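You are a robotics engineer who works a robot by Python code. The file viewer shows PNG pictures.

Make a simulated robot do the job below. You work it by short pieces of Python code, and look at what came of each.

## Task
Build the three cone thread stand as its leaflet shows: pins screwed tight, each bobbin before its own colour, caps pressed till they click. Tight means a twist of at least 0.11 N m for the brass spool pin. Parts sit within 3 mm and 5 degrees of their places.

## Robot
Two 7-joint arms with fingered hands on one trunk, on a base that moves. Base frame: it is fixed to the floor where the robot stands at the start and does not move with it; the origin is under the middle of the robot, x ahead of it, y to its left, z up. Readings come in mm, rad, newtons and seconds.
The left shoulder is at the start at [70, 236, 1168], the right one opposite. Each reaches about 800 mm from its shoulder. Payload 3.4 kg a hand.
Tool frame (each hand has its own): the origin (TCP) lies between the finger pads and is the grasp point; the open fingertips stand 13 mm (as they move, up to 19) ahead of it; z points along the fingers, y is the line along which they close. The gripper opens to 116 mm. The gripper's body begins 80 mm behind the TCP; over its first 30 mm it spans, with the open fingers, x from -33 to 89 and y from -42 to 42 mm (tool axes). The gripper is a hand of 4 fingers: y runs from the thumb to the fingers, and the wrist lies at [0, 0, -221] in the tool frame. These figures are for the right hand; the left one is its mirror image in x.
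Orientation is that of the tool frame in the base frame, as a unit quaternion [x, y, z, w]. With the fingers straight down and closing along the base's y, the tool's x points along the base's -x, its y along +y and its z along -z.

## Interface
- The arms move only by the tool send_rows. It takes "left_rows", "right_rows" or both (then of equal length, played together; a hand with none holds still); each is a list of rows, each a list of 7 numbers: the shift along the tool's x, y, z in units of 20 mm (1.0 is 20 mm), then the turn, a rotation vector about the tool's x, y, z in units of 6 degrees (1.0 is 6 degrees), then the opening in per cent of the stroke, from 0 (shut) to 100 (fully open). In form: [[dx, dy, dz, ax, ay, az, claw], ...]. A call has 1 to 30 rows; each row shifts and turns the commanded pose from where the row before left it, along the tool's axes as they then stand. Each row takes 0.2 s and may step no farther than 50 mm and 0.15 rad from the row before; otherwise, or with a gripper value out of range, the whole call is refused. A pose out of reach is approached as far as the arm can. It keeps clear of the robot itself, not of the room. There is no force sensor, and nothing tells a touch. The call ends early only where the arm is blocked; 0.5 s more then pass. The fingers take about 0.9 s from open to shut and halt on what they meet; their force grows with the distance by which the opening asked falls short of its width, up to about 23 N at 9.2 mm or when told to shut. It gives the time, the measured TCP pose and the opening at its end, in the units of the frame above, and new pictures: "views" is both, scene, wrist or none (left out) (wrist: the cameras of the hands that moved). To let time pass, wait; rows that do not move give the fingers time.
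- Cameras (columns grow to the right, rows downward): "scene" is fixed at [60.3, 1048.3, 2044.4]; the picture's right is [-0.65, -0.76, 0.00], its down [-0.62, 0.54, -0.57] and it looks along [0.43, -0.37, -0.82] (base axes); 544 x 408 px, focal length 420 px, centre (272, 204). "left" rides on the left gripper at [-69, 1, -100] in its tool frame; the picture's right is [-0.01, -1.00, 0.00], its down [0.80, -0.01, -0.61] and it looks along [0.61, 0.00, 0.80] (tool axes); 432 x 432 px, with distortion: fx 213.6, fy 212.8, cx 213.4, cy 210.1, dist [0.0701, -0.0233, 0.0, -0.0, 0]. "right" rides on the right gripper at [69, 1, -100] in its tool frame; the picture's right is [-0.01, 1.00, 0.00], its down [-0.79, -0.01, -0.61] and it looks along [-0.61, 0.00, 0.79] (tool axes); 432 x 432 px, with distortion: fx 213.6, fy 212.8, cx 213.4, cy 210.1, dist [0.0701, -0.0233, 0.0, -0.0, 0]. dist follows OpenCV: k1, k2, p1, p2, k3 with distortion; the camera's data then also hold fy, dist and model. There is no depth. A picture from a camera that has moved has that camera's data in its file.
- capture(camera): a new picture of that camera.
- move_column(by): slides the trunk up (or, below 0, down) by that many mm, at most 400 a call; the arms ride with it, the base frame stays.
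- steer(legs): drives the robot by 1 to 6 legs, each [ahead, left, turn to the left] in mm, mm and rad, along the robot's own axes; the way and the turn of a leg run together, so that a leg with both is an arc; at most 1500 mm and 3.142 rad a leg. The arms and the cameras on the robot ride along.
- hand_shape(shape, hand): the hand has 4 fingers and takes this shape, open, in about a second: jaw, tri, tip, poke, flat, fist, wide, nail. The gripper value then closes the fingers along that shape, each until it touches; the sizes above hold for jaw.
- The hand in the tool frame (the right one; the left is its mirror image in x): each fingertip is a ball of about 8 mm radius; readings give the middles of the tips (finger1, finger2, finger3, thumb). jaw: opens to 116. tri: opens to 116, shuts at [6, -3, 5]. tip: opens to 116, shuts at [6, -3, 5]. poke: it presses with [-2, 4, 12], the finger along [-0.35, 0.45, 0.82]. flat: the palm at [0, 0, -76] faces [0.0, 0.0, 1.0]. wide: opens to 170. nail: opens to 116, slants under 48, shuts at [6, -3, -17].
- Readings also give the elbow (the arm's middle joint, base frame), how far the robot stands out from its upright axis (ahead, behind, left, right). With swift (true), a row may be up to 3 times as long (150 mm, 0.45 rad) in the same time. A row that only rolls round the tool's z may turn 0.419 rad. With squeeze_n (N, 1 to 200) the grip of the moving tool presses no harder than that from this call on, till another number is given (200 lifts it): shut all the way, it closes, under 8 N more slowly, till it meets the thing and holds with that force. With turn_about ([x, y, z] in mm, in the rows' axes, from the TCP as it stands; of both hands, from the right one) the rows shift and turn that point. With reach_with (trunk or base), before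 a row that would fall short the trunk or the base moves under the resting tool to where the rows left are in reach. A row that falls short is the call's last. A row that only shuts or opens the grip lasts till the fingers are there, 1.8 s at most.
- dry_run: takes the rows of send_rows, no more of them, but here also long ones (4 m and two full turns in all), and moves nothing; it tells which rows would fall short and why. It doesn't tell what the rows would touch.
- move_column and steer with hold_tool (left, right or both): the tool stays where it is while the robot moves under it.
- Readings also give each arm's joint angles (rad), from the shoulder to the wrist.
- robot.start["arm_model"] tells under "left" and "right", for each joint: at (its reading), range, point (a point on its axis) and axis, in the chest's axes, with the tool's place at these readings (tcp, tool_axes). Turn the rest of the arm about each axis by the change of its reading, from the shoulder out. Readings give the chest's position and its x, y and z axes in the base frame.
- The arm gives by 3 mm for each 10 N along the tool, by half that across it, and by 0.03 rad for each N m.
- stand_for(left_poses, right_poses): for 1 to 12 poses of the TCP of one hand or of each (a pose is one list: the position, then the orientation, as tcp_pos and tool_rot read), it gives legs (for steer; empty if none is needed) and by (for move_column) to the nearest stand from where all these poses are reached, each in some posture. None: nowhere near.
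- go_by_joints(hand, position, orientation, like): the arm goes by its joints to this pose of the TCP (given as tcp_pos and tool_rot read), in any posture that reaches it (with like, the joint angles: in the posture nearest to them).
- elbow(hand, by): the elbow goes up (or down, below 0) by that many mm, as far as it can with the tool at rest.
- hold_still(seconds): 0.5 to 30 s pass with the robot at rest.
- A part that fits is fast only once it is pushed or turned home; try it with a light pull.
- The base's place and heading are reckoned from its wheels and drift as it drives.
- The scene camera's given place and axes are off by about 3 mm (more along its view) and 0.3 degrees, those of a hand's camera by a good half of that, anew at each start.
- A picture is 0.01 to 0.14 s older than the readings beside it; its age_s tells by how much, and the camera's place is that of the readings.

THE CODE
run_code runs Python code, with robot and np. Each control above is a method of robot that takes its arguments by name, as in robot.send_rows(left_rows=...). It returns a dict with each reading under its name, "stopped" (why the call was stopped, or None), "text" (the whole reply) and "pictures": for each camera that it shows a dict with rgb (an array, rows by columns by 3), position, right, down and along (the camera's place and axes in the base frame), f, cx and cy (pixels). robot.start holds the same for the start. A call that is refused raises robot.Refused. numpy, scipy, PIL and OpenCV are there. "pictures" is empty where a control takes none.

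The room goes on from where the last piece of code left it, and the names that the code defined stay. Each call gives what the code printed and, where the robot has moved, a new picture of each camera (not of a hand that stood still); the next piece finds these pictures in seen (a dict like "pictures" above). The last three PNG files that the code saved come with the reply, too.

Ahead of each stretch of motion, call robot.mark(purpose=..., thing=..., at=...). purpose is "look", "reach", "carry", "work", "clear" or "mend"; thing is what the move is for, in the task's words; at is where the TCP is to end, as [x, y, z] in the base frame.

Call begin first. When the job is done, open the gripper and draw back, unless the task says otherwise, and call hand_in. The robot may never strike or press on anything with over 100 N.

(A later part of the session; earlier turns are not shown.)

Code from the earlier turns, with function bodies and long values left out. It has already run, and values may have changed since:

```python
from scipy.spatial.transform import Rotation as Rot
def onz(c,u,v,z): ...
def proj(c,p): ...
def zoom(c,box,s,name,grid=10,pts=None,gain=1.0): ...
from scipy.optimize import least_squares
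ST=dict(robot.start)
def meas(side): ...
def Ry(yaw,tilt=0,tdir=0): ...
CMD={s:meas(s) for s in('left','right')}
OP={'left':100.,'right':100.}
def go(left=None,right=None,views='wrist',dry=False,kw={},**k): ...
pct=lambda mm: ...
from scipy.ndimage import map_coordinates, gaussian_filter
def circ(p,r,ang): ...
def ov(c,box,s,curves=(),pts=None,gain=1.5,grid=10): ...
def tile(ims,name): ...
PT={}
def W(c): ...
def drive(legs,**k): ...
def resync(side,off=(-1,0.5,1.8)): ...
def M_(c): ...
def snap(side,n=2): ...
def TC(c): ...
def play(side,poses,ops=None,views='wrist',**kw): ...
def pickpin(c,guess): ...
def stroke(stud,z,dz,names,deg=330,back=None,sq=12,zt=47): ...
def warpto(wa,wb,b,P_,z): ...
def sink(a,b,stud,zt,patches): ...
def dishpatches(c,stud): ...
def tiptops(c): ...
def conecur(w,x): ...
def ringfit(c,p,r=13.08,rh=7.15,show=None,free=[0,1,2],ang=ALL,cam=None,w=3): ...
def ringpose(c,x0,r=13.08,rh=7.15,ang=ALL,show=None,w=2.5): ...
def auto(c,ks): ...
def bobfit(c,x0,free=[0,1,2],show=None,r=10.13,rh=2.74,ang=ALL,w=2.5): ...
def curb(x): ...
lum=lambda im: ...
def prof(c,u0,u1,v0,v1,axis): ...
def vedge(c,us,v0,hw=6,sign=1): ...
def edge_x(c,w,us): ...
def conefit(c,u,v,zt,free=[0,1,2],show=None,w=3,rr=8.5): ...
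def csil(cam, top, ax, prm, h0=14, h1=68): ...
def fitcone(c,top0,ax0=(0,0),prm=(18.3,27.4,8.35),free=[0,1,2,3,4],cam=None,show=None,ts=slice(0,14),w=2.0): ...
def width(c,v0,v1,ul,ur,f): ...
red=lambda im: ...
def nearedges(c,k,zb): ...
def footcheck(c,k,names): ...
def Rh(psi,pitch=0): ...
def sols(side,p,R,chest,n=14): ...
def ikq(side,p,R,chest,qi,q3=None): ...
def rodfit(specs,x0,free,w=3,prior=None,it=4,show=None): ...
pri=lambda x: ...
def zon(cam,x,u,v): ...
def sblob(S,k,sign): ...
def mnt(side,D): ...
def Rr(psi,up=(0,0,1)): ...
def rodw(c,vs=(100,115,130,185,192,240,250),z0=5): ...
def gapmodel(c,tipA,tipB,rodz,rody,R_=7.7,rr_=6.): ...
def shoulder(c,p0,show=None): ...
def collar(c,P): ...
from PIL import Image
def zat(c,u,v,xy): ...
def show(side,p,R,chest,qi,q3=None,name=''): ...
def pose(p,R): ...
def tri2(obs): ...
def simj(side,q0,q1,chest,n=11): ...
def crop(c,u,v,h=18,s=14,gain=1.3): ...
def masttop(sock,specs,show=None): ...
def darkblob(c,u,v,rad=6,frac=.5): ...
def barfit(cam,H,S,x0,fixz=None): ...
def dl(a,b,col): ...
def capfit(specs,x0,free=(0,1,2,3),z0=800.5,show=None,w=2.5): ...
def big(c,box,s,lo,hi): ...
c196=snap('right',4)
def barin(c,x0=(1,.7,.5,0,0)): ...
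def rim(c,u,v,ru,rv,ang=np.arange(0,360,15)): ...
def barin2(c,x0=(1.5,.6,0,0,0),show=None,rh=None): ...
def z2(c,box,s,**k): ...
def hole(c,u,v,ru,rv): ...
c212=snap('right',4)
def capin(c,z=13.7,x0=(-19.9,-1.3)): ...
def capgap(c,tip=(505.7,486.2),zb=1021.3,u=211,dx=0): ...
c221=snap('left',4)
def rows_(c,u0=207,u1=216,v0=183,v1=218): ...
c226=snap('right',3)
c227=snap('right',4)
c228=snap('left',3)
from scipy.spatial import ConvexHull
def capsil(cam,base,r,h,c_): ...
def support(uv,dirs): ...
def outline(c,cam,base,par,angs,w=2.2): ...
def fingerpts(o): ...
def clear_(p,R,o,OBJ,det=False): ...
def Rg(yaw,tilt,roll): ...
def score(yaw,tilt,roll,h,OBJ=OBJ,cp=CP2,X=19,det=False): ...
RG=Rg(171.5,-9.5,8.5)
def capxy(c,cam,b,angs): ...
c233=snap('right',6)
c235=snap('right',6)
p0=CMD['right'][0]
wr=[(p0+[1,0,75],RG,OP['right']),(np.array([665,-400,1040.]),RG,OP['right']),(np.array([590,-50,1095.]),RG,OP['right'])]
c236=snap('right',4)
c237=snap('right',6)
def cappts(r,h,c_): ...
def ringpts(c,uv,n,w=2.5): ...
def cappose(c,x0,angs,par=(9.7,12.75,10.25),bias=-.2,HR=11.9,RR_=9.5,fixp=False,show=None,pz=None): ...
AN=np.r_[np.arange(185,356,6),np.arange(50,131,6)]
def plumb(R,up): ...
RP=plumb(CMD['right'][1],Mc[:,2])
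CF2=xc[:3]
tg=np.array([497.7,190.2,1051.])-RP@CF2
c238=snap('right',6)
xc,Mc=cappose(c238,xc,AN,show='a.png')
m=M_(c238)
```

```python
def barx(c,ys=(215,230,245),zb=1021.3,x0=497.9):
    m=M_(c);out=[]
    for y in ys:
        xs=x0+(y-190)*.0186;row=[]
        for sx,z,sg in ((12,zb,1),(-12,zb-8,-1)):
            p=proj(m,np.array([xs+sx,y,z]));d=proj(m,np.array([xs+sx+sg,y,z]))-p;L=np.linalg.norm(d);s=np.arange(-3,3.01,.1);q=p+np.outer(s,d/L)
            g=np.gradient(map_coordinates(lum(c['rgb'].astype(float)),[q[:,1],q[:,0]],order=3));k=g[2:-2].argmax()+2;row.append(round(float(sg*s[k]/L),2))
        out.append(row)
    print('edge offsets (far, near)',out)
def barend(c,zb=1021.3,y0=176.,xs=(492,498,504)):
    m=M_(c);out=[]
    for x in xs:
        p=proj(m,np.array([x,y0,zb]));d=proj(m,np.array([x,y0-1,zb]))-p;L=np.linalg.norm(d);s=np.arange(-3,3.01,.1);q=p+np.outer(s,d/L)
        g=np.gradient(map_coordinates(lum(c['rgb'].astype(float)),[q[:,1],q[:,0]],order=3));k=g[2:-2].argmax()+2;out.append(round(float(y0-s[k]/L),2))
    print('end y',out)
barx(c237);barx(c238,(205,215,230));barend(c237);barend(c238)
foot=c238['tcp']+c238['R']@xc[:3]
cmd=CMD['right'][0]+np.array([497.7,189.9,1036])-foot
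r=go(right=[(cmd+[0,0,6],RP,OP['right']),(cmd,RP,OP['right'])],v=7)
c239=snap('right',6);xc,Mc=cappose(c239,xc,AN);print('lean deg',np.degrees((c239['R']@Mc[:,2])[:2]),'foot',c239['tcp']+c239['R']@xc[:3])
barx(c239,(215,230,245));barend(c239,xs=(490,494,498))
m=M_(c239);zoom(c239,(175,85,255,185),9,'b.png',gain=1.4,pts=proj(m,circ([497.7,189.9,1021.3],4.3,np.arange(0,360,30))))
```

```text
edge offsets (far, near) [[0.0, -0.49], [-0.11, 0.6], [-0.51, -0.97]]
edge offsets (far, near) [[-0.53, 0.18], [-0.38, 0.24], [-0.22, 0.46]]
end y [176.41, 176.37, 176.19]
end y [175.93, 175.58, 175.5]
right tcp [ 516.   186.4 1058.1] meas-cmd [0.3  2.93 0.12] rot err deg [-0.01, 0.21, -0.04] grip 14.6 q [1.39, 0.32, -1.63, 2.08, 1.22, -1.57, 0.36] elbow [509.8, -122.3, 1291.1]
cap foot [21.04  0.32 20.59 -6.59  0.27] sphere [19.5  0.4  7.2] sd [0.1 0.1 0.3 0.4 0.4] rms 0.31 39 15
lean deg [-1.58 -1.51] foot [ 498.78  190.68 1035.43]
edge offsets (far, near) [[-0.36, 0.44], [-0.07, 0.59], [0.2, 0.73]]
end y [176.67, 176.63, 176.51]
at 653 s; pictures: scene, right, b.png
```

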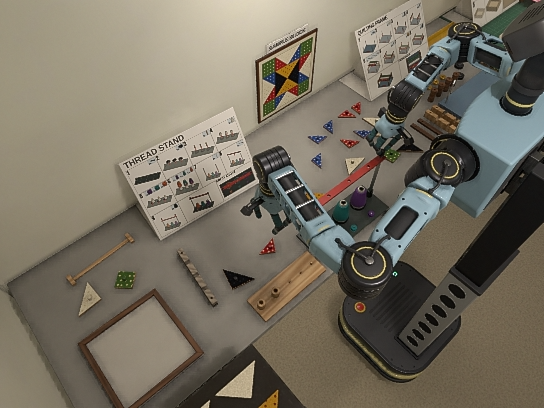

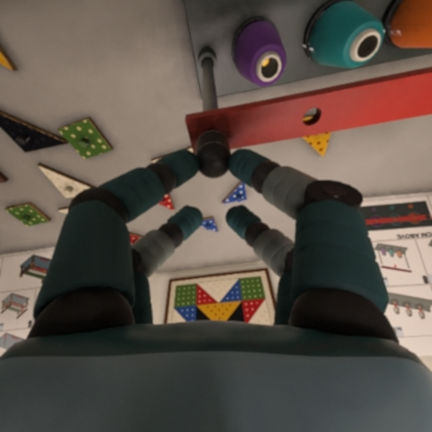

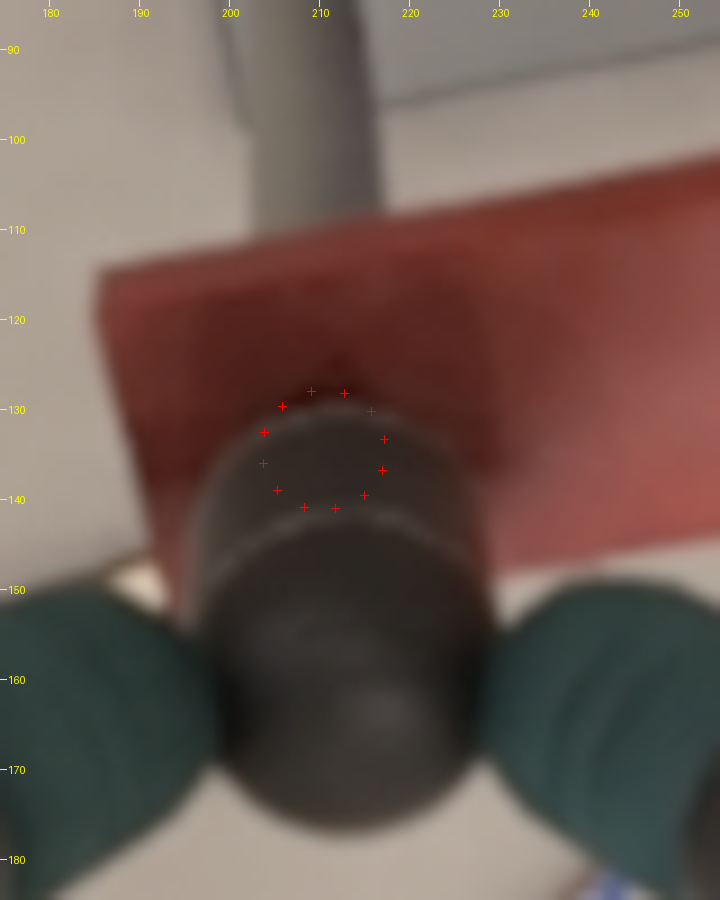

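```python
CF2=np.array([21.54,.09,20.23])
robot.mark(purpose='work',thing='cap',at=[516.,187.,1042.])
p0=CMD['right'][0];e=np.array([-.1,.2,0])
play('right',[(p0+e+[0,0,-z],RP) for z in (1.5,3.5,5.5,7.5,9.5)])
c240=snap('right',6);print('foot',c240['tcp']+c240['R']@CF2,ST['right_fingertips'])
barx(c240,(215,230,245));barend(c240,xs=(488,491,494))
for c in (c239,c240): rows_(c,208,217,126,146);rows_(c,208,217,172,182)
zoom(c240,(175,85,255,185),9,'b.png',gain=1.6)
```

```text
right tcp [ 514.1  187.  1049.9] meas-cmd [-1.5   3.33  1.42] rot err deg [-0.01, 0.21, -0.04] grip 14.6 q [1.38, 0.32, -1.65, 2.08, 1.2, -1.56, 0.36] elbow [508.6, -119.8, 1286.4]
foot [ 496.51  190.84 1027.02] [[19.2, 15.9, 5.1], [-18.7, 16.4, 4.8], [-18.2, -14.9, 4.6], [19.3, -15.2, 3.9]]
edge offsets (far, near) [[1.09, 0.72], [0.35, 0.91], [0.34, 1.03]]
end y [176.76, 176.65, 176.6]
126:42 127:38 128:32 129:33 130:39 131:36 132:29 133:25 134:24 135:25 136:25 137:25 138:25 139:25 140:27 141:33 142:36 143:29 144:23 145:22
172:33 173:34 174:35 175:39 176:55 177:90 178:132 179:154 180:160 181:159
126:53 127:45 128:40 129:37 130:35 131:33 132:27 133:21 134:20 135:20 136:21 137:22 138:23 139:23 140:24 141:29 142:34 143:28 144:23 145:21
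172:31 173:32 174:33 175:36 176:45 177:72 178:113 179:144 180:153 181:154
at 654 s; pictures: scene, right, b.png
```

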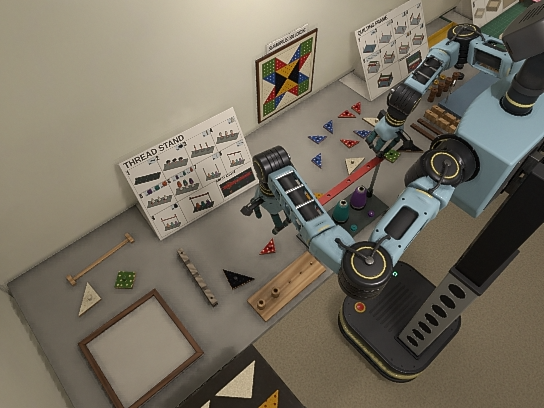

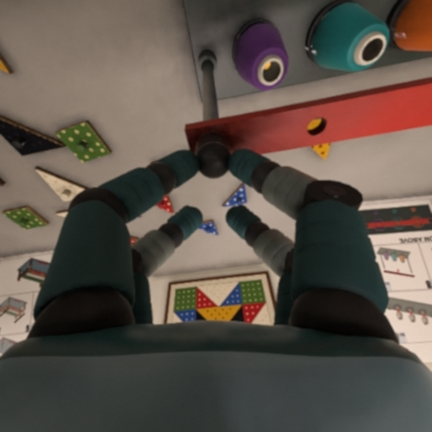

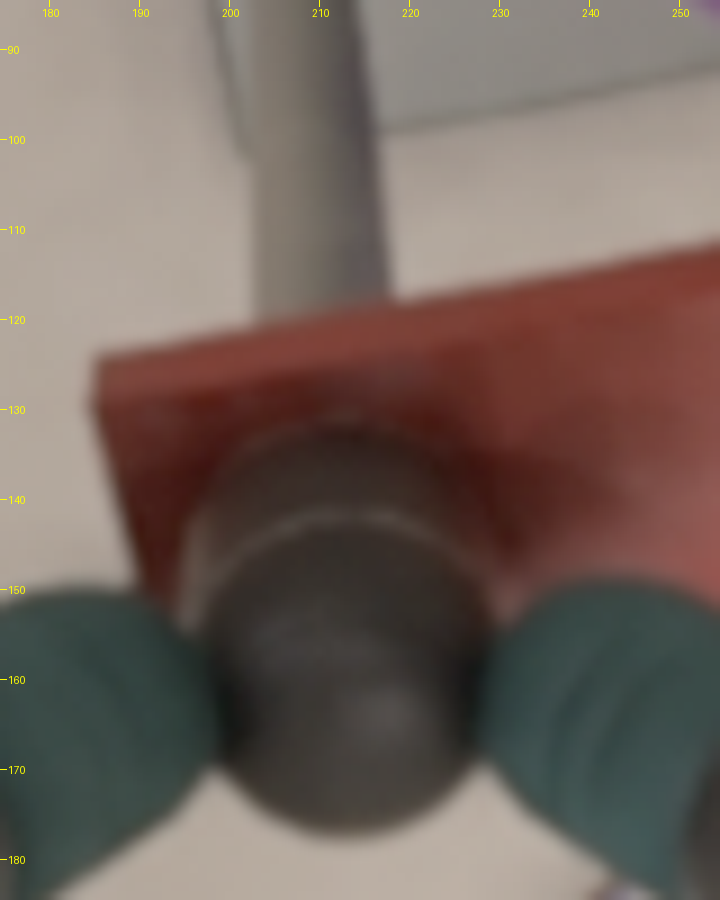

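```python
def guide(c,zb=1021.3):
    m=M_(c);x=np.array([499.5,250.5,5.1]);a=np.radians(np.arange(0,360,12))
    Y=c['rgb'].astype(float);Y=Y[...,0]-Y[...,1]*.9
    for it in range(3):
        P=np.c_[x[0]+x[2]*np.cos(a),x[1]+x[2]*np.sin(a),0*a+zb];uv=proj(m,P);n=proj(m,P+np.c_[np.cos(a),np.sin(a),0*a]*.1)-uv;n/=np.linalg.norm(n,axis=1)[:,None];E=[]
        for p,d in zip(uv,n):
            s=np.arange(-2.5,2.51,.1);q=p+np.outer(s,d);g=np.abs(np.gradient(map_coordinates(lum(c['rgb'].astype(float)),[q[:,1],q[:,0]],order=3)));k=g[2:-2].argmax()+2
            if g[k]*10>6:E.append(onz(m,*q[k],zb)[:2])
        E=np.array(E);x=least_squares(lambda x:np.hypot(*(E-x[:2]).T)-x[2],x,loss='soft_l1',f_scale=.15).x
    print('guide',x.round(2));return x
for c in (c237,c238,c239,c240): guide(c);barend(c,xs=(489,492,495))
guide(c212)
m=M_(c240)
print('near top edge',onz(m,212,124.2,1021.3),'near bottom',onz(m,212,119.2,1013.3))
rows_(c240,198,204,116,134);rows_(c240,222,228,113,134)
cappose(c240,[21.5,.1,20.2,-8,1],np.r_[np.arange(50,131,6)],pz=(6.9,.3))
zoom(c240,(180,100,340,165),7,'b.png',gain=1.6)
```

```text
guide [499.41 250.09   5.01]
end y [174.72, 176.41, 176.42]
guide [499.14 249.65   4.94]
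end y [176.07, 175.93, 175.79]
guide [499.29 250.41   4.95]
end y [176.73, 176.68, 176.69]
guide [499.76 250.6    4.95]
end y [176.76, 176.66, 176.55]
guide [498.96 250.45   5.03]
near top edge [ 486.02  192.8  1021.3 ] near bottom [ 486.62  192.95 1013.3 ]
116:137 117:137 118:137 119:138 120:133 121:112 122:88 123:81 124:82 125:82 126:77 127:65 128:52 129:45 130:41 131:38 132:35 133:33
113:145 114:146 115:144 116:132 117:103 118:80 119:78 120:80 121:80 122:76 123:69 124:63 125:59 126:56 127:53 128:50 129:46 130:43 131:39 132:36 133:34
cap foot [20.54  0.38 20.27 -4.5   0.46] sphere [19.5  0.5  6.8] sd [0.5 0.8 0.2 1.8 3.4] rms 0.17 14 17
at 654 s; pictures: b.png
```

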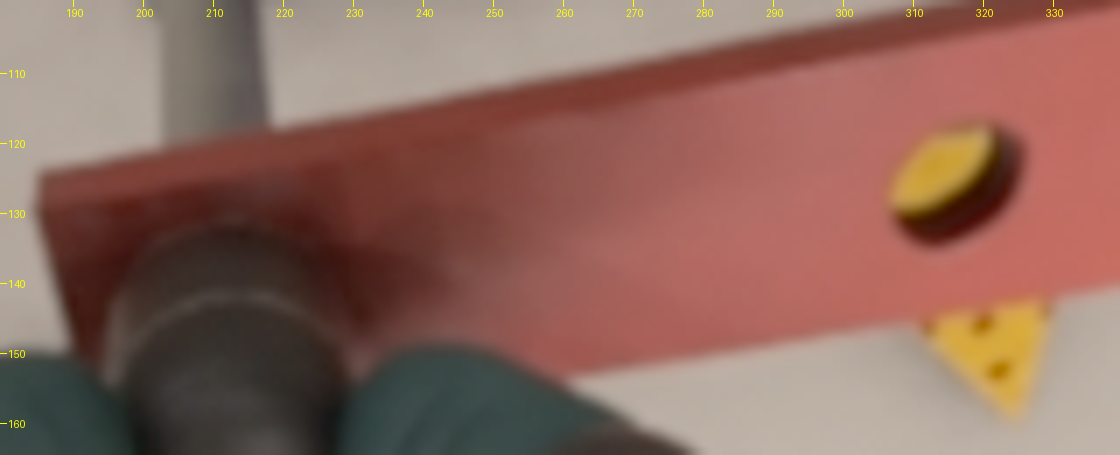

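```python
p0=CMD['right'][0];e=np.array([1.1,0,0])
play('right',[(p0+e*a+[0,0,-z],RP) for a,z in ((.7,1.5),(1,3.5),(1,5.5),(1,7))],views=None)
c241=snap('right',4);print('foot',c241['tcp']+c241['R']@CF2);rows_(c241,208,217,126,150);rows_(c241,208,217,172,184)
p0=CMD['right'][0]
play('right',[(p0+[0,0,-z],RP) for z in (0,.3,1,2.5,4,5.5,6)],ops=[0]*7,squeeze_n=18)
c242=snap('right',6);print('foot',c242['tcp']+c242['R']@CF2,ST['right_fingertips']);rows_(c242,208,217,122,150);rows_(c242,208,217,172,186)
guide(c242);barend(c242,xs=(488,490,492))
m=M_(c242)
tile([z2(c241,(175,100,255,195),8,gain=1.6),z2(c242,(175,100,255,195),8,gain=1.6)],'a.png')
```

```text
right tcp [ 516.6  185.9 1042.1] meas-cmd [-0.1   2.23  0.62] rot err deg [-0.01, 0.21, -0.04] grip 14.7 q [1.36, 0.32, -1.66, 2.06, 1.18, -1.54, 0.36] elbow [505.6, -119.8, 1281.0]
foot [ 498.23  189.92 1019.51]
126:79 127:81 128:81 129:78 130:68 131:55 132:44 133:39 134:35 135:34 136:34 137:31 138:24 139:20 140:19 141:20 142:21 143:22 144:23 145:23 146:24 147:26 148:31 149:32
172:27 173:27 174:28 175:29 176:31 177:32 178:33 179:34 180:35 181:36 182:37 183:42
right tcp [ 516.6  186.9 1038.3] meas-cmd [-0.1   3.23  2.82] rot err deg [-0.03, 0.09, 0.07] grip 11.9 q [1.36, 0.32, -1.67, 2.06, 1.17, -1.53, 0.36] elbow [506.7, -121.7, 1279.7]
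foot [ 498.86  190.74 1015.13] [[19.1, 12.7, 4.4], [-19.0, 6.1, 1.2], [-19.1, -4.1, 1.3], [17.5, -11.0, 4.7]]
122:65 123:65 124:65 125:68 126:74 127:78 128:81 129:83 130:84 131:84 132:82 133:75 134:63 135:50 136:41 137:36 138:34 139:33 140:26 141:21 142:20 143:21 144:21 145:22 146:23 147:24 148:24 149:27
172:27 173:28 174:28 175:27 176:28 177:29 178:29 179:29 180:30 181:30 182:31 183:31 184:31 185:33
guide [500.92 250.5    4.9 ]
end y [176.91, 176.93, 176.94]
at 658 s; pictures: scene, right, t.png, a.png
```

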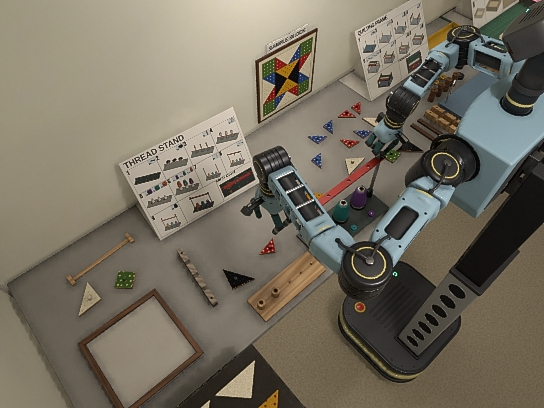

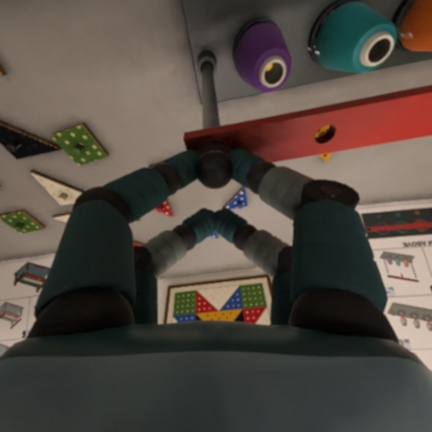

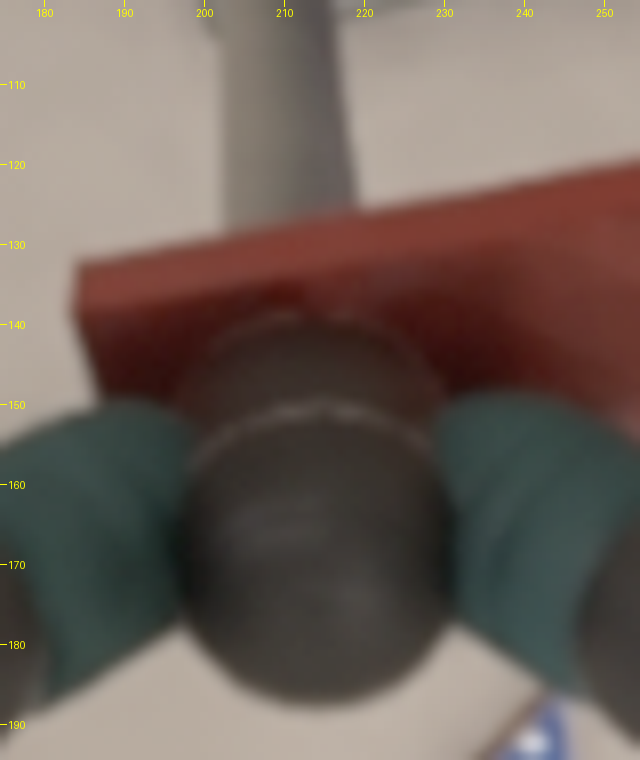

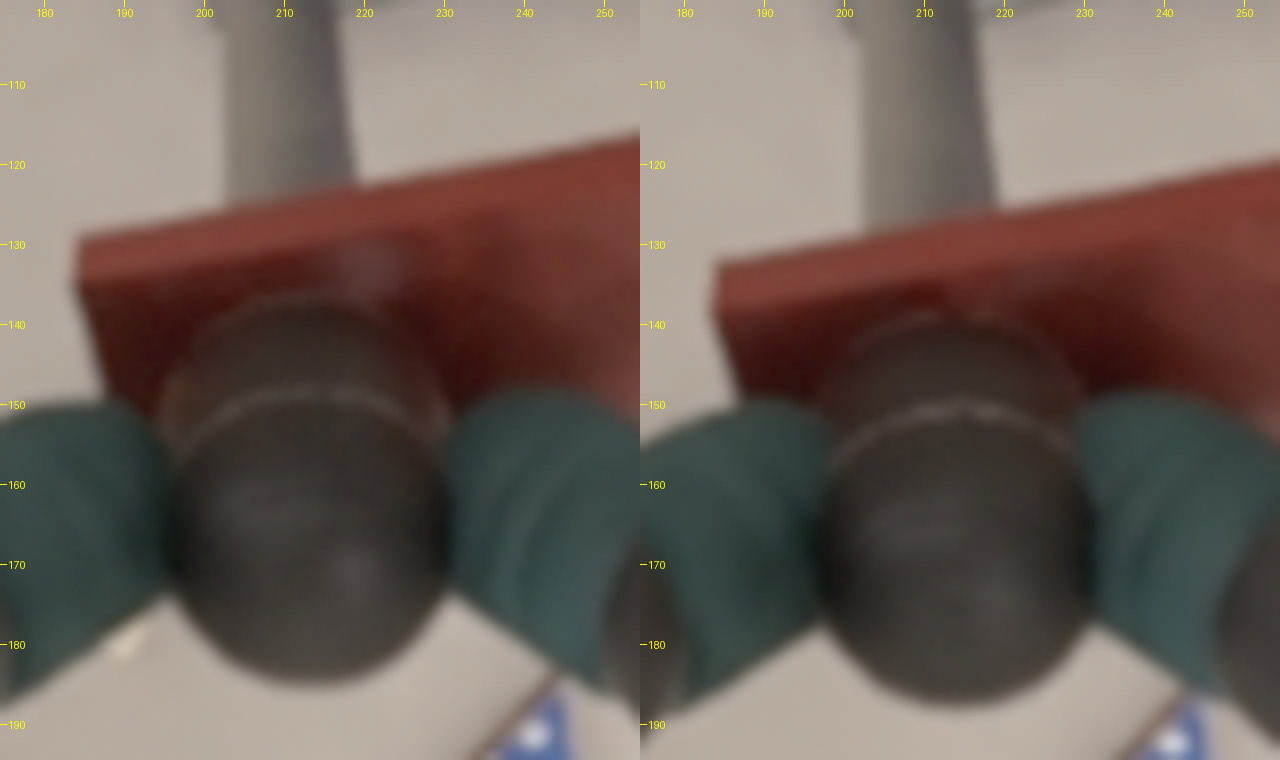

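```python
p0=CMD['right'][0]
play('right',[(p0+[0,0,-z],RP) for z in (1.5,3,4,4.5)],ops=[0]*4,views=None)
c243=snap('right',6);print(ST['right_fingertips']);rows_(c243,208,217,124,156);rows_(c243,208,217,183,194);guide(c243)
p0=CMD['right'][0]
play('right',[(p0+[0,0,z],RP) for z in (3,6,8.5,10,11)],ops=[0]*5)
c244=snap('right',6);print(ST['right_fingertips']);rows_(c244,208,217,122,156);rows_(c244,208,217,183,194);guide(c244)
tile([z2(c243,(175,100,255,195),8,gain=1.6),z2(c244,(175,100,255,195),8,gain=1.6)],'a.png')
for c in (c243,c244): rows_(c,224,232,120,136)
```

```text
right tcp [ 516.1  187.3 1037.2] meas-cmd [-0.6   3.63  6.22] rot err deg [0.35, 0.52, 0.11] grip 12.3 q [1.35, 0.32, -1.67, 2.06, 1.17, -1.53, 0.35] elbow [508.0, -123.1, 1277.3]
[[18.4, 13.5, 4.4], [-19.0, 6.1, 1.2], [-19.1, -4.1, 1.3], [17.9, -11.3, 3.0]]
124:64 125:65 126:68 127:73 128:77 129:79 130:81 131:82 132:81 133:77 134:65 135:49 136:37 137:32 138:31 139:32 140:28 141:22 142:20 143:20 144:21 145:22 146:22 147:23 148:23 149:24 150:31 151:39 152:34 153:25 154:22 155:22
183:29 184:30 185:31 186:35 187:49 188:81 189:120 190:147 191:154 192:154 193:154
guide [500.29 251.35   4.91]
right tcp [ 516.4  185.7 1042.4] meas-cmd [-0.3   2.03  0.42] rot err deg [-0.14, 0.22, 0.07] grip 10.6 q [1.36, 0.32, -1.66, 2.06, 1.18, -1.55, 0.36] elbow [509.8, -119.7, 1280.5]
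[[19.0, 13.0, 4.0], [-19.0, 6.1, 1.2], [-19.1, -4.1, 1.3], [18.3, -11.9, 4.4]]
122:69 123:68 124:68 125:72 126:78 127:81 128:82 129:84 130:86 131:85 132:80 133:71 134:60 135:50 136:45 137:43 138:39 139:31 140:23 141:20 142:20 143:21 144:22 145:23 146:24 147:24 148:24 149:30 150:37 151:33 152:25 153:22 154:22 155:22
183:32 184:33 185:37 186:51 187:85 188:127 189:153 190:160 191:159 192:159 193:159
guide [501.95 250.45   5.04]
120:143 121:143 122:144 123:144 124:135 125:110 126:86 127:78 128:81 129:82 130:80 131:73 132:63 133:54 134:48 135:45
120:149 121:151 122:150 123:138 124:110 125:84 126:79 127:81 128:82 129:81 130:74 131:64 132:55 133:50 134:46 135:42
at 660 s; pictures: scene, right, t.png, a.png
```

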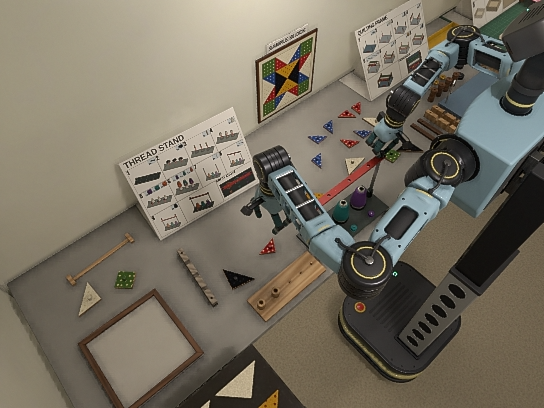

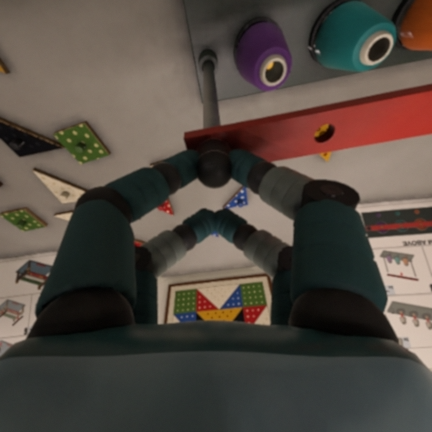

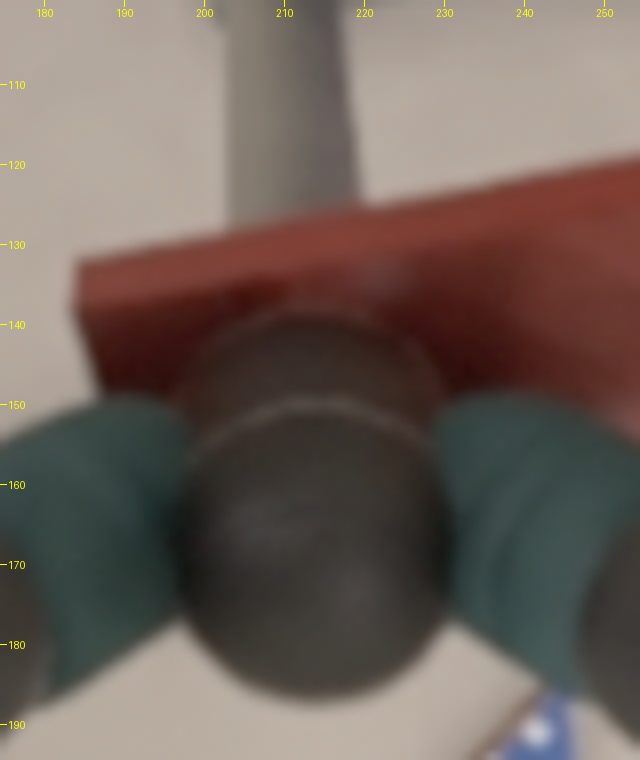

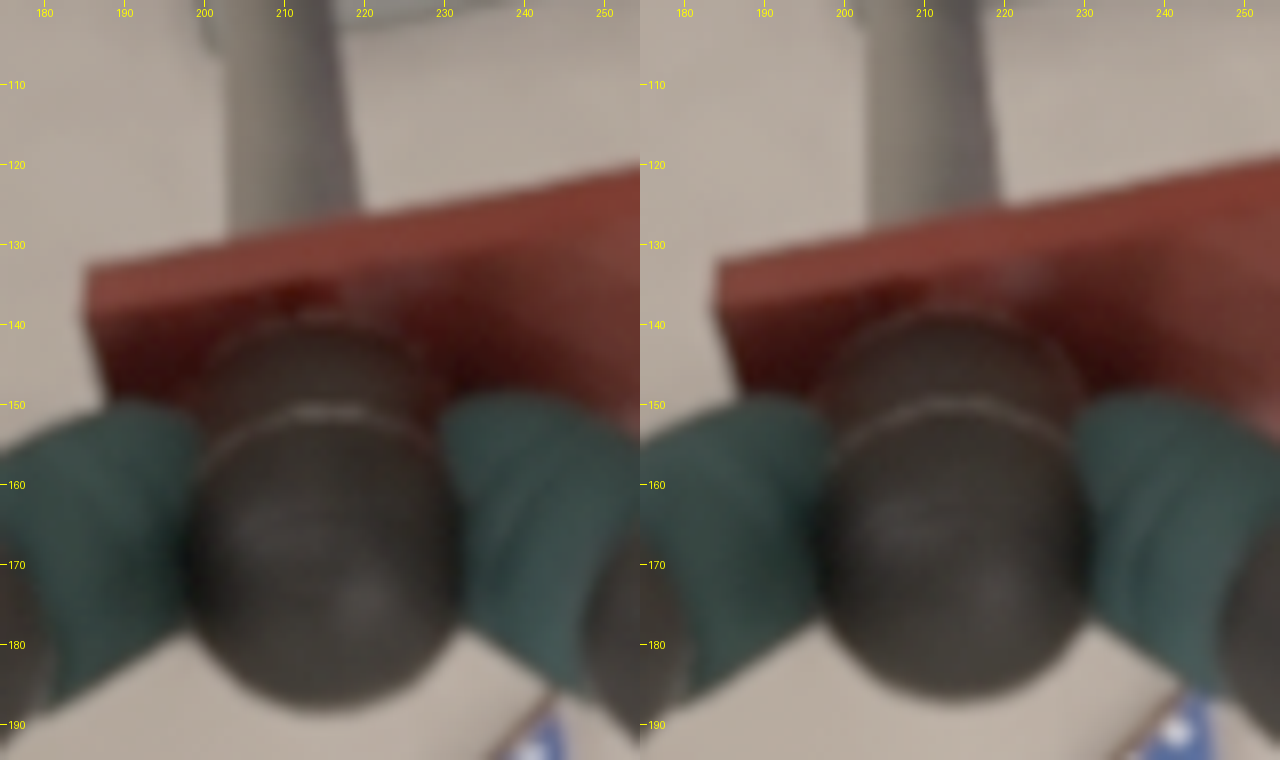

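```python
p0=CMD['right'][0]
play('right',[(p0+[0,0,-z],RP) for z in (2,4.5,6.5,8)],ops=[0]*4,views=None)
p0=CMD['right'][0]
robot.mark(purpose='clear',thing='cap',at=[516.,187.,1062.])
play('right',[(p0+[0,0,z],RP) for z in (2.5,4,5.5,8,13,20,26)],ops=[pct(x) for x in (10,18,24,27,27,27,27)])
c245=snap('right',8);c246=snap('left',8);guide(c245);barend(c245,xs=(489,492,495));barx(c245,(215,230,245))
tile([z2(c245,(175,95,255,185),9,gain=1.6),z2(c246,(190,230,235,312),10,gain=1.6)],'a.png')
```

```text
right tcp [ 515.7  185.6 1038.9] meas-cmd [-1.    1.93  4.92] rot err deg [-0.13, 0.22, -0.05] grip 10.6 q [1.35, 0.32, -1.66, 2.06, 1.17, -1.54, 0.36] elbow [508.5, -119.3, 1280.2]
right tcp [ 516.4  186.5 1060.7] meas-cmd [-0.3   2.83  0.72] rot err deg [-0.03, 0.21, 0.2] grip 26.7 q [1.38, 0.32, -1.62, 2.08, 1.22, -1.58, 0.36] elbow [509.3, -120.0, 1288.8]
guide [499.31 250.46   5.02]
end y [176.92, 176.87, 176.88]
edge offsets (far, near) [[-0.14, 0.56], [-0.14, 0.7], [0.07, 0.83]]
at 663 s; pictures: scene, right, t.png, a.png
```

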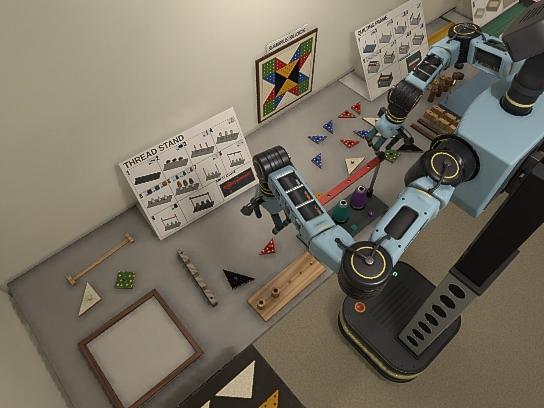

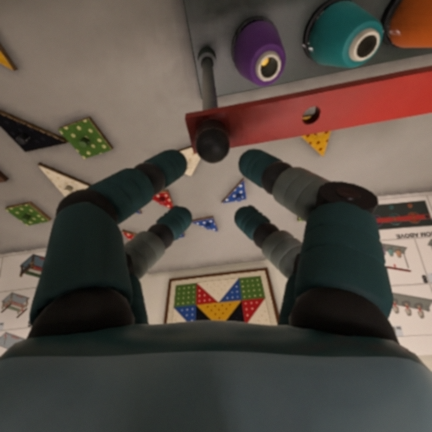

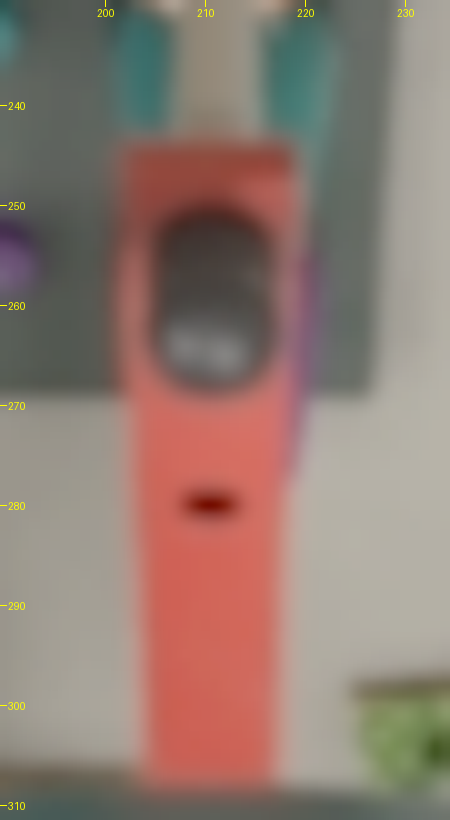

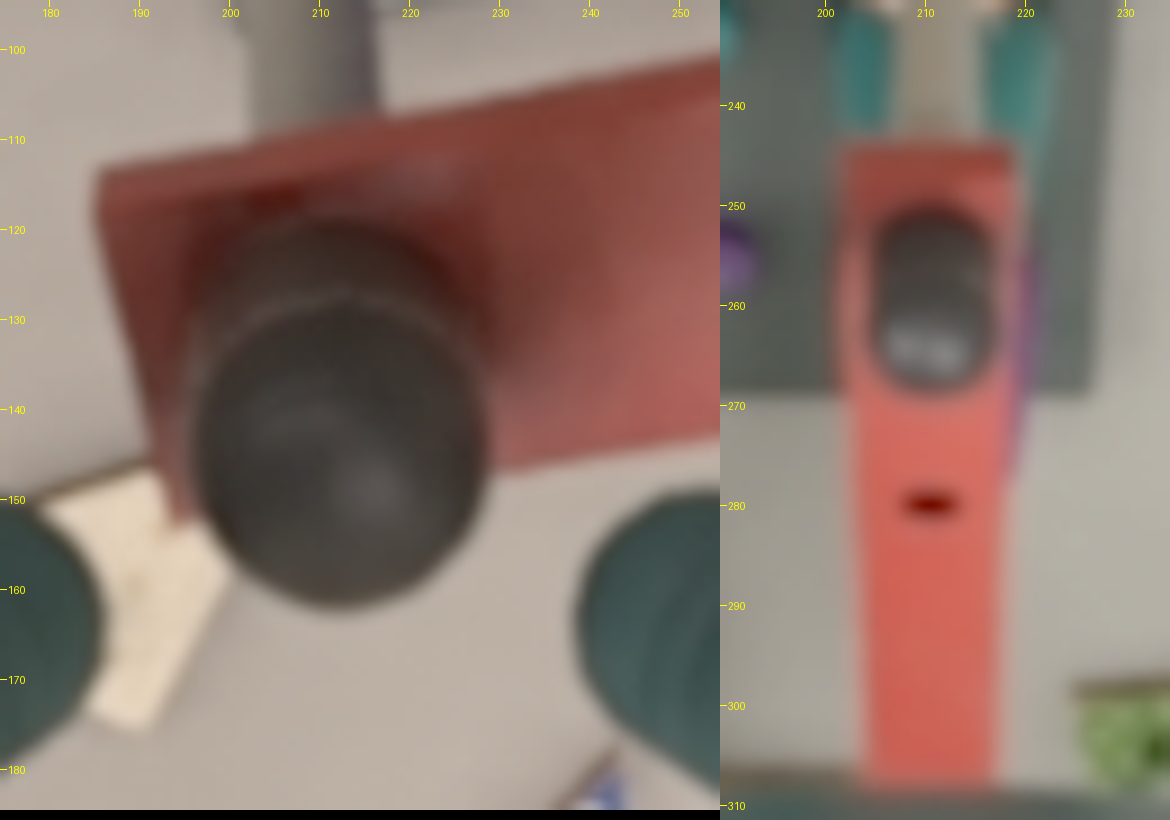

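```python
def edge_off(c,m,p,d3,w=2.5,sign=1):
    "distance (mm along d3) from the model point p to the picture's edge"
    a=proj(m,p);d=proj(m,p+d3)-a;L=np.linalg.norm(d);s=np.arange(-w,w+.01,.05);q=a+np.outer(s,d/L);nn=np.array([-d[1],d[0]])/L
    Y=lum(c['rgb'].astype(float));y=np.mean([map_coordinates(Y,[(q+k*nn)[:,1],(q+k*nn)[:,0]],order=3) for k in (-.6,0,.6)],0);g=np.gradient(y)*sign;k=g[3:-3].argmax()+3;return s[k]/L
# cap 1 in the left camera, along the bar
for c,y0 in ((c246,487.),(c228,486.2),(c221,486.2)):
    if c is c221: break
    m=M_(c);zb=1021.3
    if c is c246: gh=onz(m,*darkblob(c,210.7,280,5),zb);hx,hy=gh[0]+1.1,gh[1]+60
    else:
        e=onz(m,228.3,252.6,zb-8);hx,hy=e[0],e[1]-14
    end=hy+14+edge_off(c,m,np.array([hx,hy+14,zb-8]),np.array([0,1,0.]))
    foot=hy+9.6+edge_off(c,m,np.array([hx,hy+9.6,zb]),np.array([0,1,0.]))
    v=m['position']-np.array([hx,hy,zb+13]);v/=np.linalg.norm(v);up=np.array([0,0,1.])-v*v[2];up/=np.linalg.norm(up)
    P=cappts(9.6,12.75,10.15)+[hx,hy,zb];top=P[(P@up).argmax()];dz=edge_off(c,m,top,np.array([0,0,1.]))
    print('hole y',round(hy,2),'end-hole',round(end-hy,2),'gap by rim',round((hy+9.6-foot)*v[2]/abs(v[1]),2),'gap by dome',round(dz,2))
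# both caps in the right camera, across the bar
for c,hx,hy in ((c226,505.7,481.7),(c227,507.3,486.6),(c245,498.2,190.7)):
    m=M_(c);zb=1021.3;sgn=-1 if hy>300 else 1
    ys=hy+sgn*np.array([13,15.]) if c is not c227 else hy+np.array([-16,11.])
    far=np.mean([edge_off(c,m,np.array([hx+12,y,zb]),np.array([1,0,0.]),3) for y in (ys if c is not c226 else [hy+12,hy+12.5])])
    near=np.mean([-edge_off(c,m,np.array([hx-12,y,zb-8]),np.array([-1,0,0.]),3) for y in hy+np.array([-10,10.])])
    hx2=hx+(far+near)/2
    v=m['position']-np.array([hx2,hy,zb+13]);v/=np.linalg.norm(v);up=np.array([0,0,1.])-v*v[2];up/=np.linalg.norm(up)
    P=cappts(9.6,12.75,10.15)+[hx2,hy,zb];top=P[(P@up).argmax()];dz=edge_off(c,m,top,np.array([0,0,1.]),3.5)
    uv=proj(m,np.array([hx2-9.5,hy,zb+11.9]));d=proj(m,np.array([hx2-9.5,hy,zb+12.9]))-uv;E=ringpts(c,[uv+[k,0.02*k*k] for k in (-3,-1.5,0,1.5,3)],[np.array([0,1.])]*5,3)
    print('far',round(far,2),'near',round(near,2),'gap by dome',round(dz,2),'by ring',np.round((E[:,1]-uv[1]-0.02*np.array([9,2.25,0,2.25,9]))/d[1],1),'view deg',round(np.degrees(np.arccos(v[2]))))
```

```text
hole y 486.34 end-hole 12.23 gap by rim 0.65 gap by dome 0.08
hole y 485.62 end-hole 14.1 gap by rim -0.69 gap by dome 3.53
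far 0.05 near 0.81 gap by dome 0.85 by ring [0.7 0.8 0.8 0.7 0.6] view deg 42
far 0.1 near 0.78 gap by dome 1.99 by ring [ 1.1 -2.3 -0.3  0.3  0.9] view deg 32
far -0.26 near 0.11 gap by dome 1.67 by ring [ 1.2  0.6  0.6  0.2 -0.5] view deg 28
at 663 s; pictures: none, as the robot has not moved
```

```python
p,R=meas('right');ball=p+R@np.array([19,.5,3.2]);print(ball)
e=np.array([498.3-ball[0],190.7-ball[1],0]);print(e)
robot.mark(purpose='work',thing='cap',at=[float(p[0]+e[0]),float(p[1]+e[1]),1054.])
p0=CMD['right'][0];PH=p0.copy()
play('right',[(p0+e*a+[0,0,-z],RP) for a,z in ((.4,0),(.8,0),(1,0),(1,1),(1,3),(1,6),(1,9),(1,11))],ops=[pct(14),pct(4),0,0,0,0,0,0])
c247=snap('right',6);print(ST['right_fingertips']);guide(c247)
zoom(c247,(175,95,255,195),8,'a.png',gain=1.6)
```

```text
[ 498.42  190.37 1054.94]
[-0.12  0.33  0.  ]
right tcp [ 514.5  187.7 1059.7] meas-cmd [-2.08  3.7  10.72] rot err deg [0.35, 0.52, 0.11] grip 0.0 q [1.38, 0.33, -1.62, 2.07, 1.22, -1.57, 0.35] elbow [509.1, -122.4, 1285.7]
[[19.8, 6.1, 3.4], [-18.8, 5.6, 4.2], [-19.3, -3.9, 4.3], [18.1, -4.3, 4.0]]
guide [498.4  251.8    5.02]
at 666 s; pictures: scene, right, a.png
```

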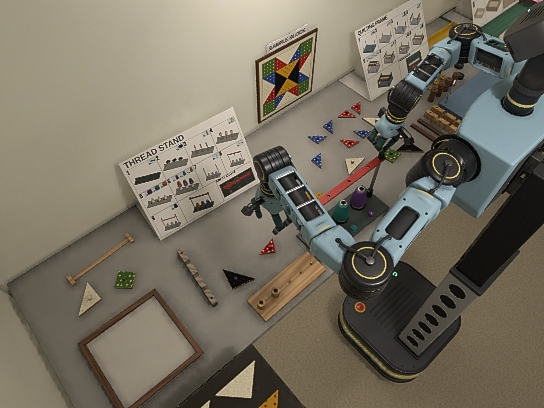

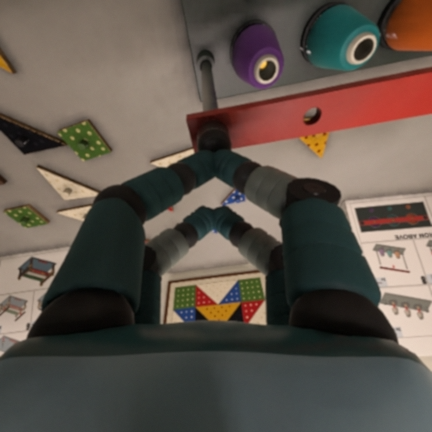

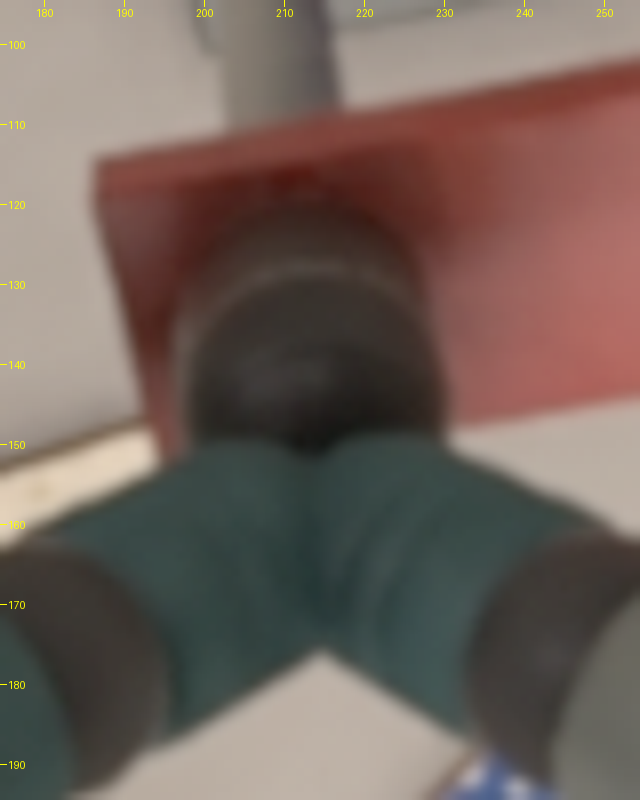

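```python
PE=np.array([560,40,1125.])
robot.mark(purpose='clear',thing='cap',at=[float(x) for x in PE])
p0=CMD['right'][0]
play('right',[(p0+[0,0,z],RP) for z in (4,9,14,22)],ops=[0,0,0,pct(8)],views=None)
p0=CMD['right'][0]
r=go(right=[(p0+[2,-5,30],RP,pct(30)),(PE,Ry(180,4,0),pct(60))],v=25,blend=20)
c248=snap('right',8);c249=snap('left',8);S10=snap('scene',8)
Image.fromarray(c248['rgb']).resize((864,864),Image.BICUBIC).save('a.png');zoom(c249,(155,155,265,315),6,'b.png',gain=1.3);zoom(S10,(285,135,405,270),7,'c.png',gain=1.3)
```

```text
right tcp [ 517.1  186.8 1071.2] meas-cmd [0.52 2.8  0.22] rot err deg [0.1, 0.2, -0.03] grip 6.0 q [1.41, 0.32, -1.61, 2.09, 1.25, -1.59, 0.36] elbow [508.5, -123.2, 1295.5]
right tcp [ 560.    41.4 1125.8] meas-cmd [0.  1.4 0.8] rot err deg [0.01, -0.01, -0.23] grip 58.7 q [1.48, 0.85, -1.46, 2.21, 1.48, -1.62, -0.23] elbow [446.7, -246.4, 1326.4]
at 670 s; pictures: scene, right, a.png, b.png, c.png
```

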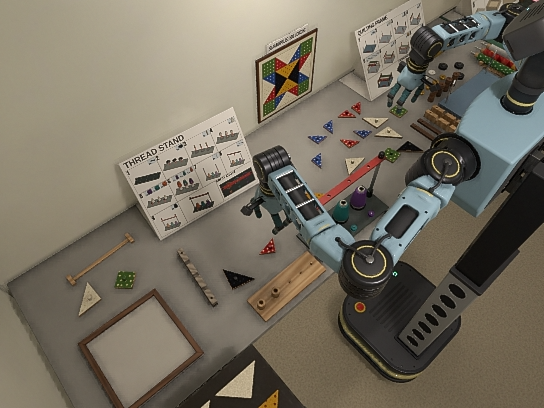

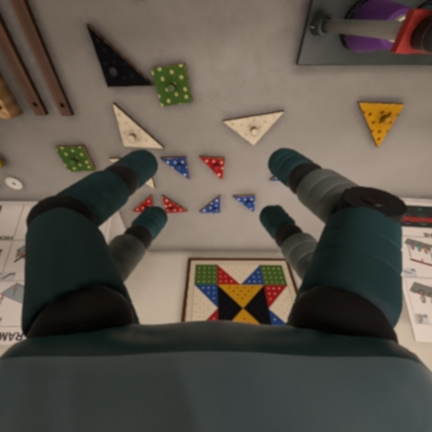

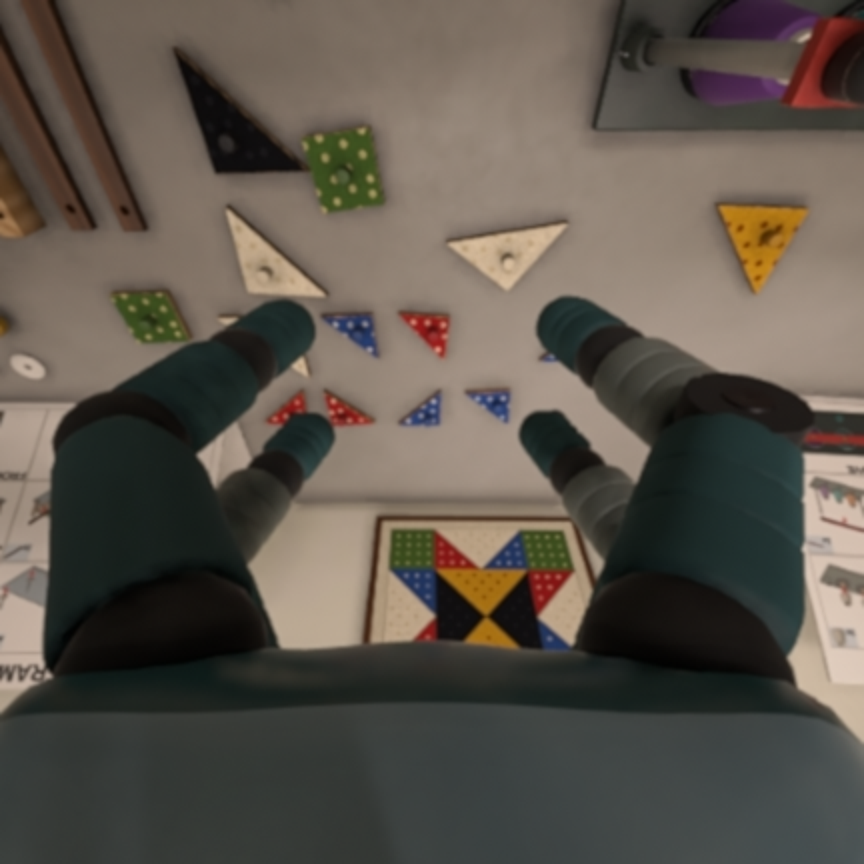

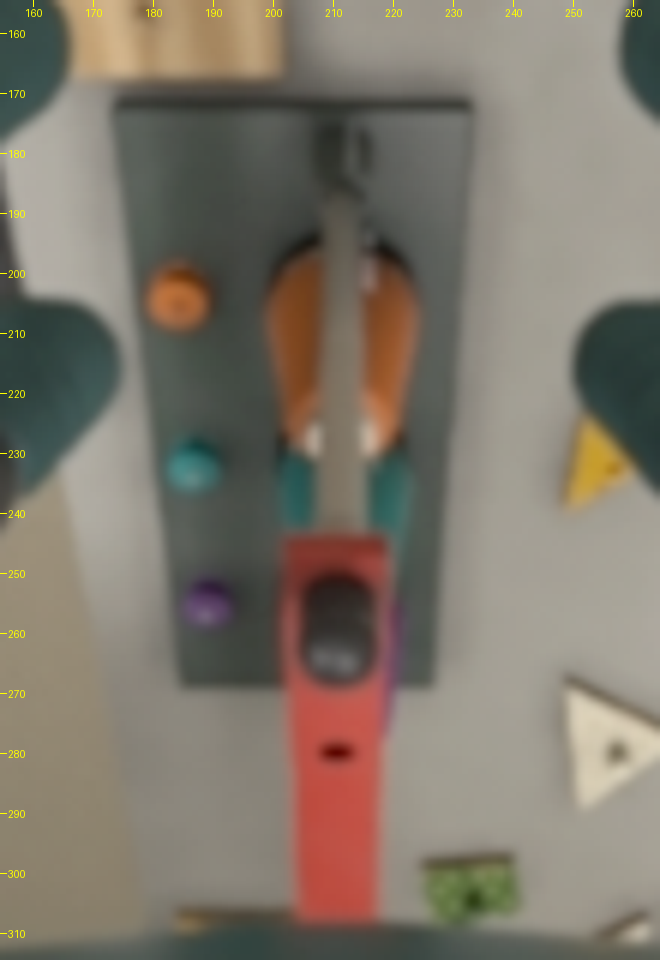

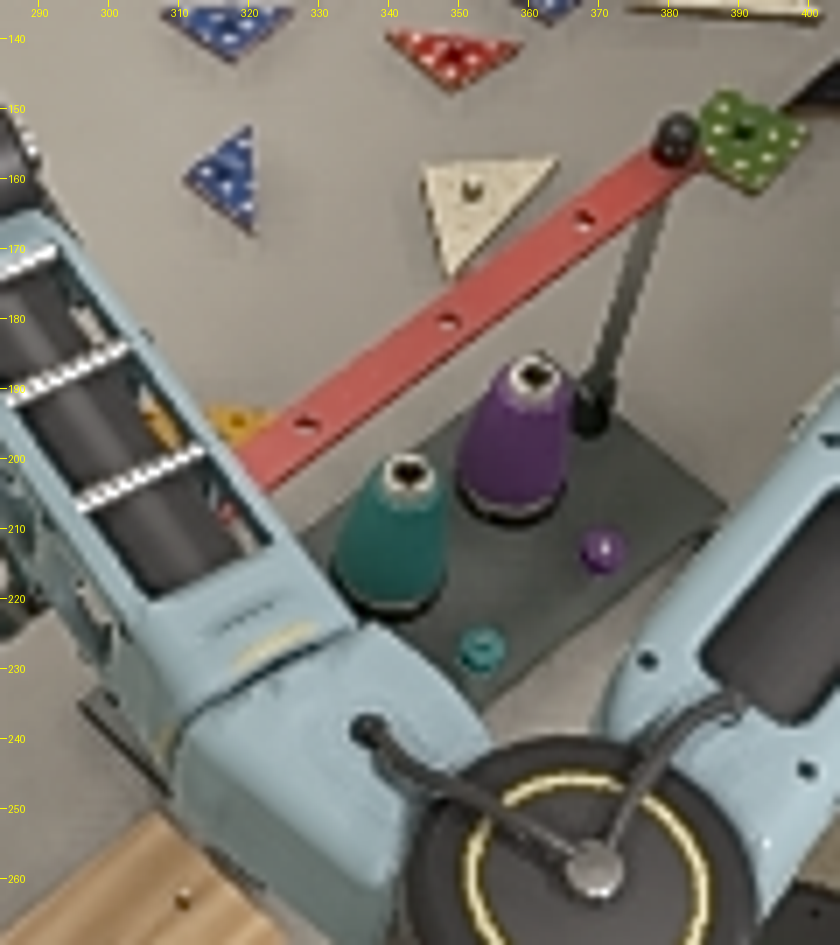

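```python
w=W(S10);w['cx']-=.8;w['cy']+=.9
for (u,v),k in zip(((328.2,195.2),(348.5,180.6),(368,166)),('stud1','stud2','stud3')):
    print(k,(onz(w,*darkblob(S10,u,v,3),1020)-PT[k])[:2].round(1))
def lean(c,sock,zs1,zs2):
    m=M_(c);o=[]
    for zs in (zs1,zs2):
        x=rodfit([(c,m,zs,(0,1))],[sock[0],sock[1],0,0,5.8],[0],w=3);o.append(x[0])
    print('x lean at the top, mm',round((o[1]-o[0])/(np.mean(zs2)-np.mean(zs1))*200,1))
lean(c249,[503.5,486.3],np.linspace(860,900,8),np.linspace(970,1000,8))
lean(c248,[498,190.5],np.linspace(865,905,8),np.linspace(965,995,8))
m=M_(c245);o=[]
for zs in (np.linspace(865,905,8),np.linspace(960,990,8)): o.append(rodfit([(c245,m,zs,(0,1))],[498,190.5,0,0,5.8],[1],w=3)[1])
print('y lean',round((o[1]-o[0])/90*200,1))
zoom(c248,(385,0,432,62),14,'b.png',gain=1.7)
a=Image.fromarray(robot.start['pictures']['scene']['rgb']).resize((1088,816),Image.BICUBIC);b=Image.fromarray(S10['rgb']).resize((1088,816),Image.BICUBIC)
im=Image.new('RGB',(1088,1632));im.paste(a,(0,0));im.paste(b,(0,816));im.save('a.png')
```

```text
stud1 [ 1.9 -1. ]
stud2 [ 1.9 -2.1]
stud3 [ 2.7 -3. ]
rod [504.56 486.3 ] tilt [0. 0.] r 5.8 rms 0.27
rod [504.79 486.3 ] tilt [0. 0.] r 5.8 rms 0.52
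x lean at the top, mm 0.4
rod [498.19 190.5 ] tilt [0. 0.] r 5.8 rms 0.54
rod [498.36 190.5 ] tilt [0. 0.] r 5.8 rms 0.46
x lean at the top, mm 0.3
rod [498.   191.02] tilt [0. 0.] r 5.8 rms 0.1
rod [498.   190.91] tilt [0. 0.] r 5.8 rms 0.3
y lean -0.2
at 670 s; pictures: b.png, a.png
```

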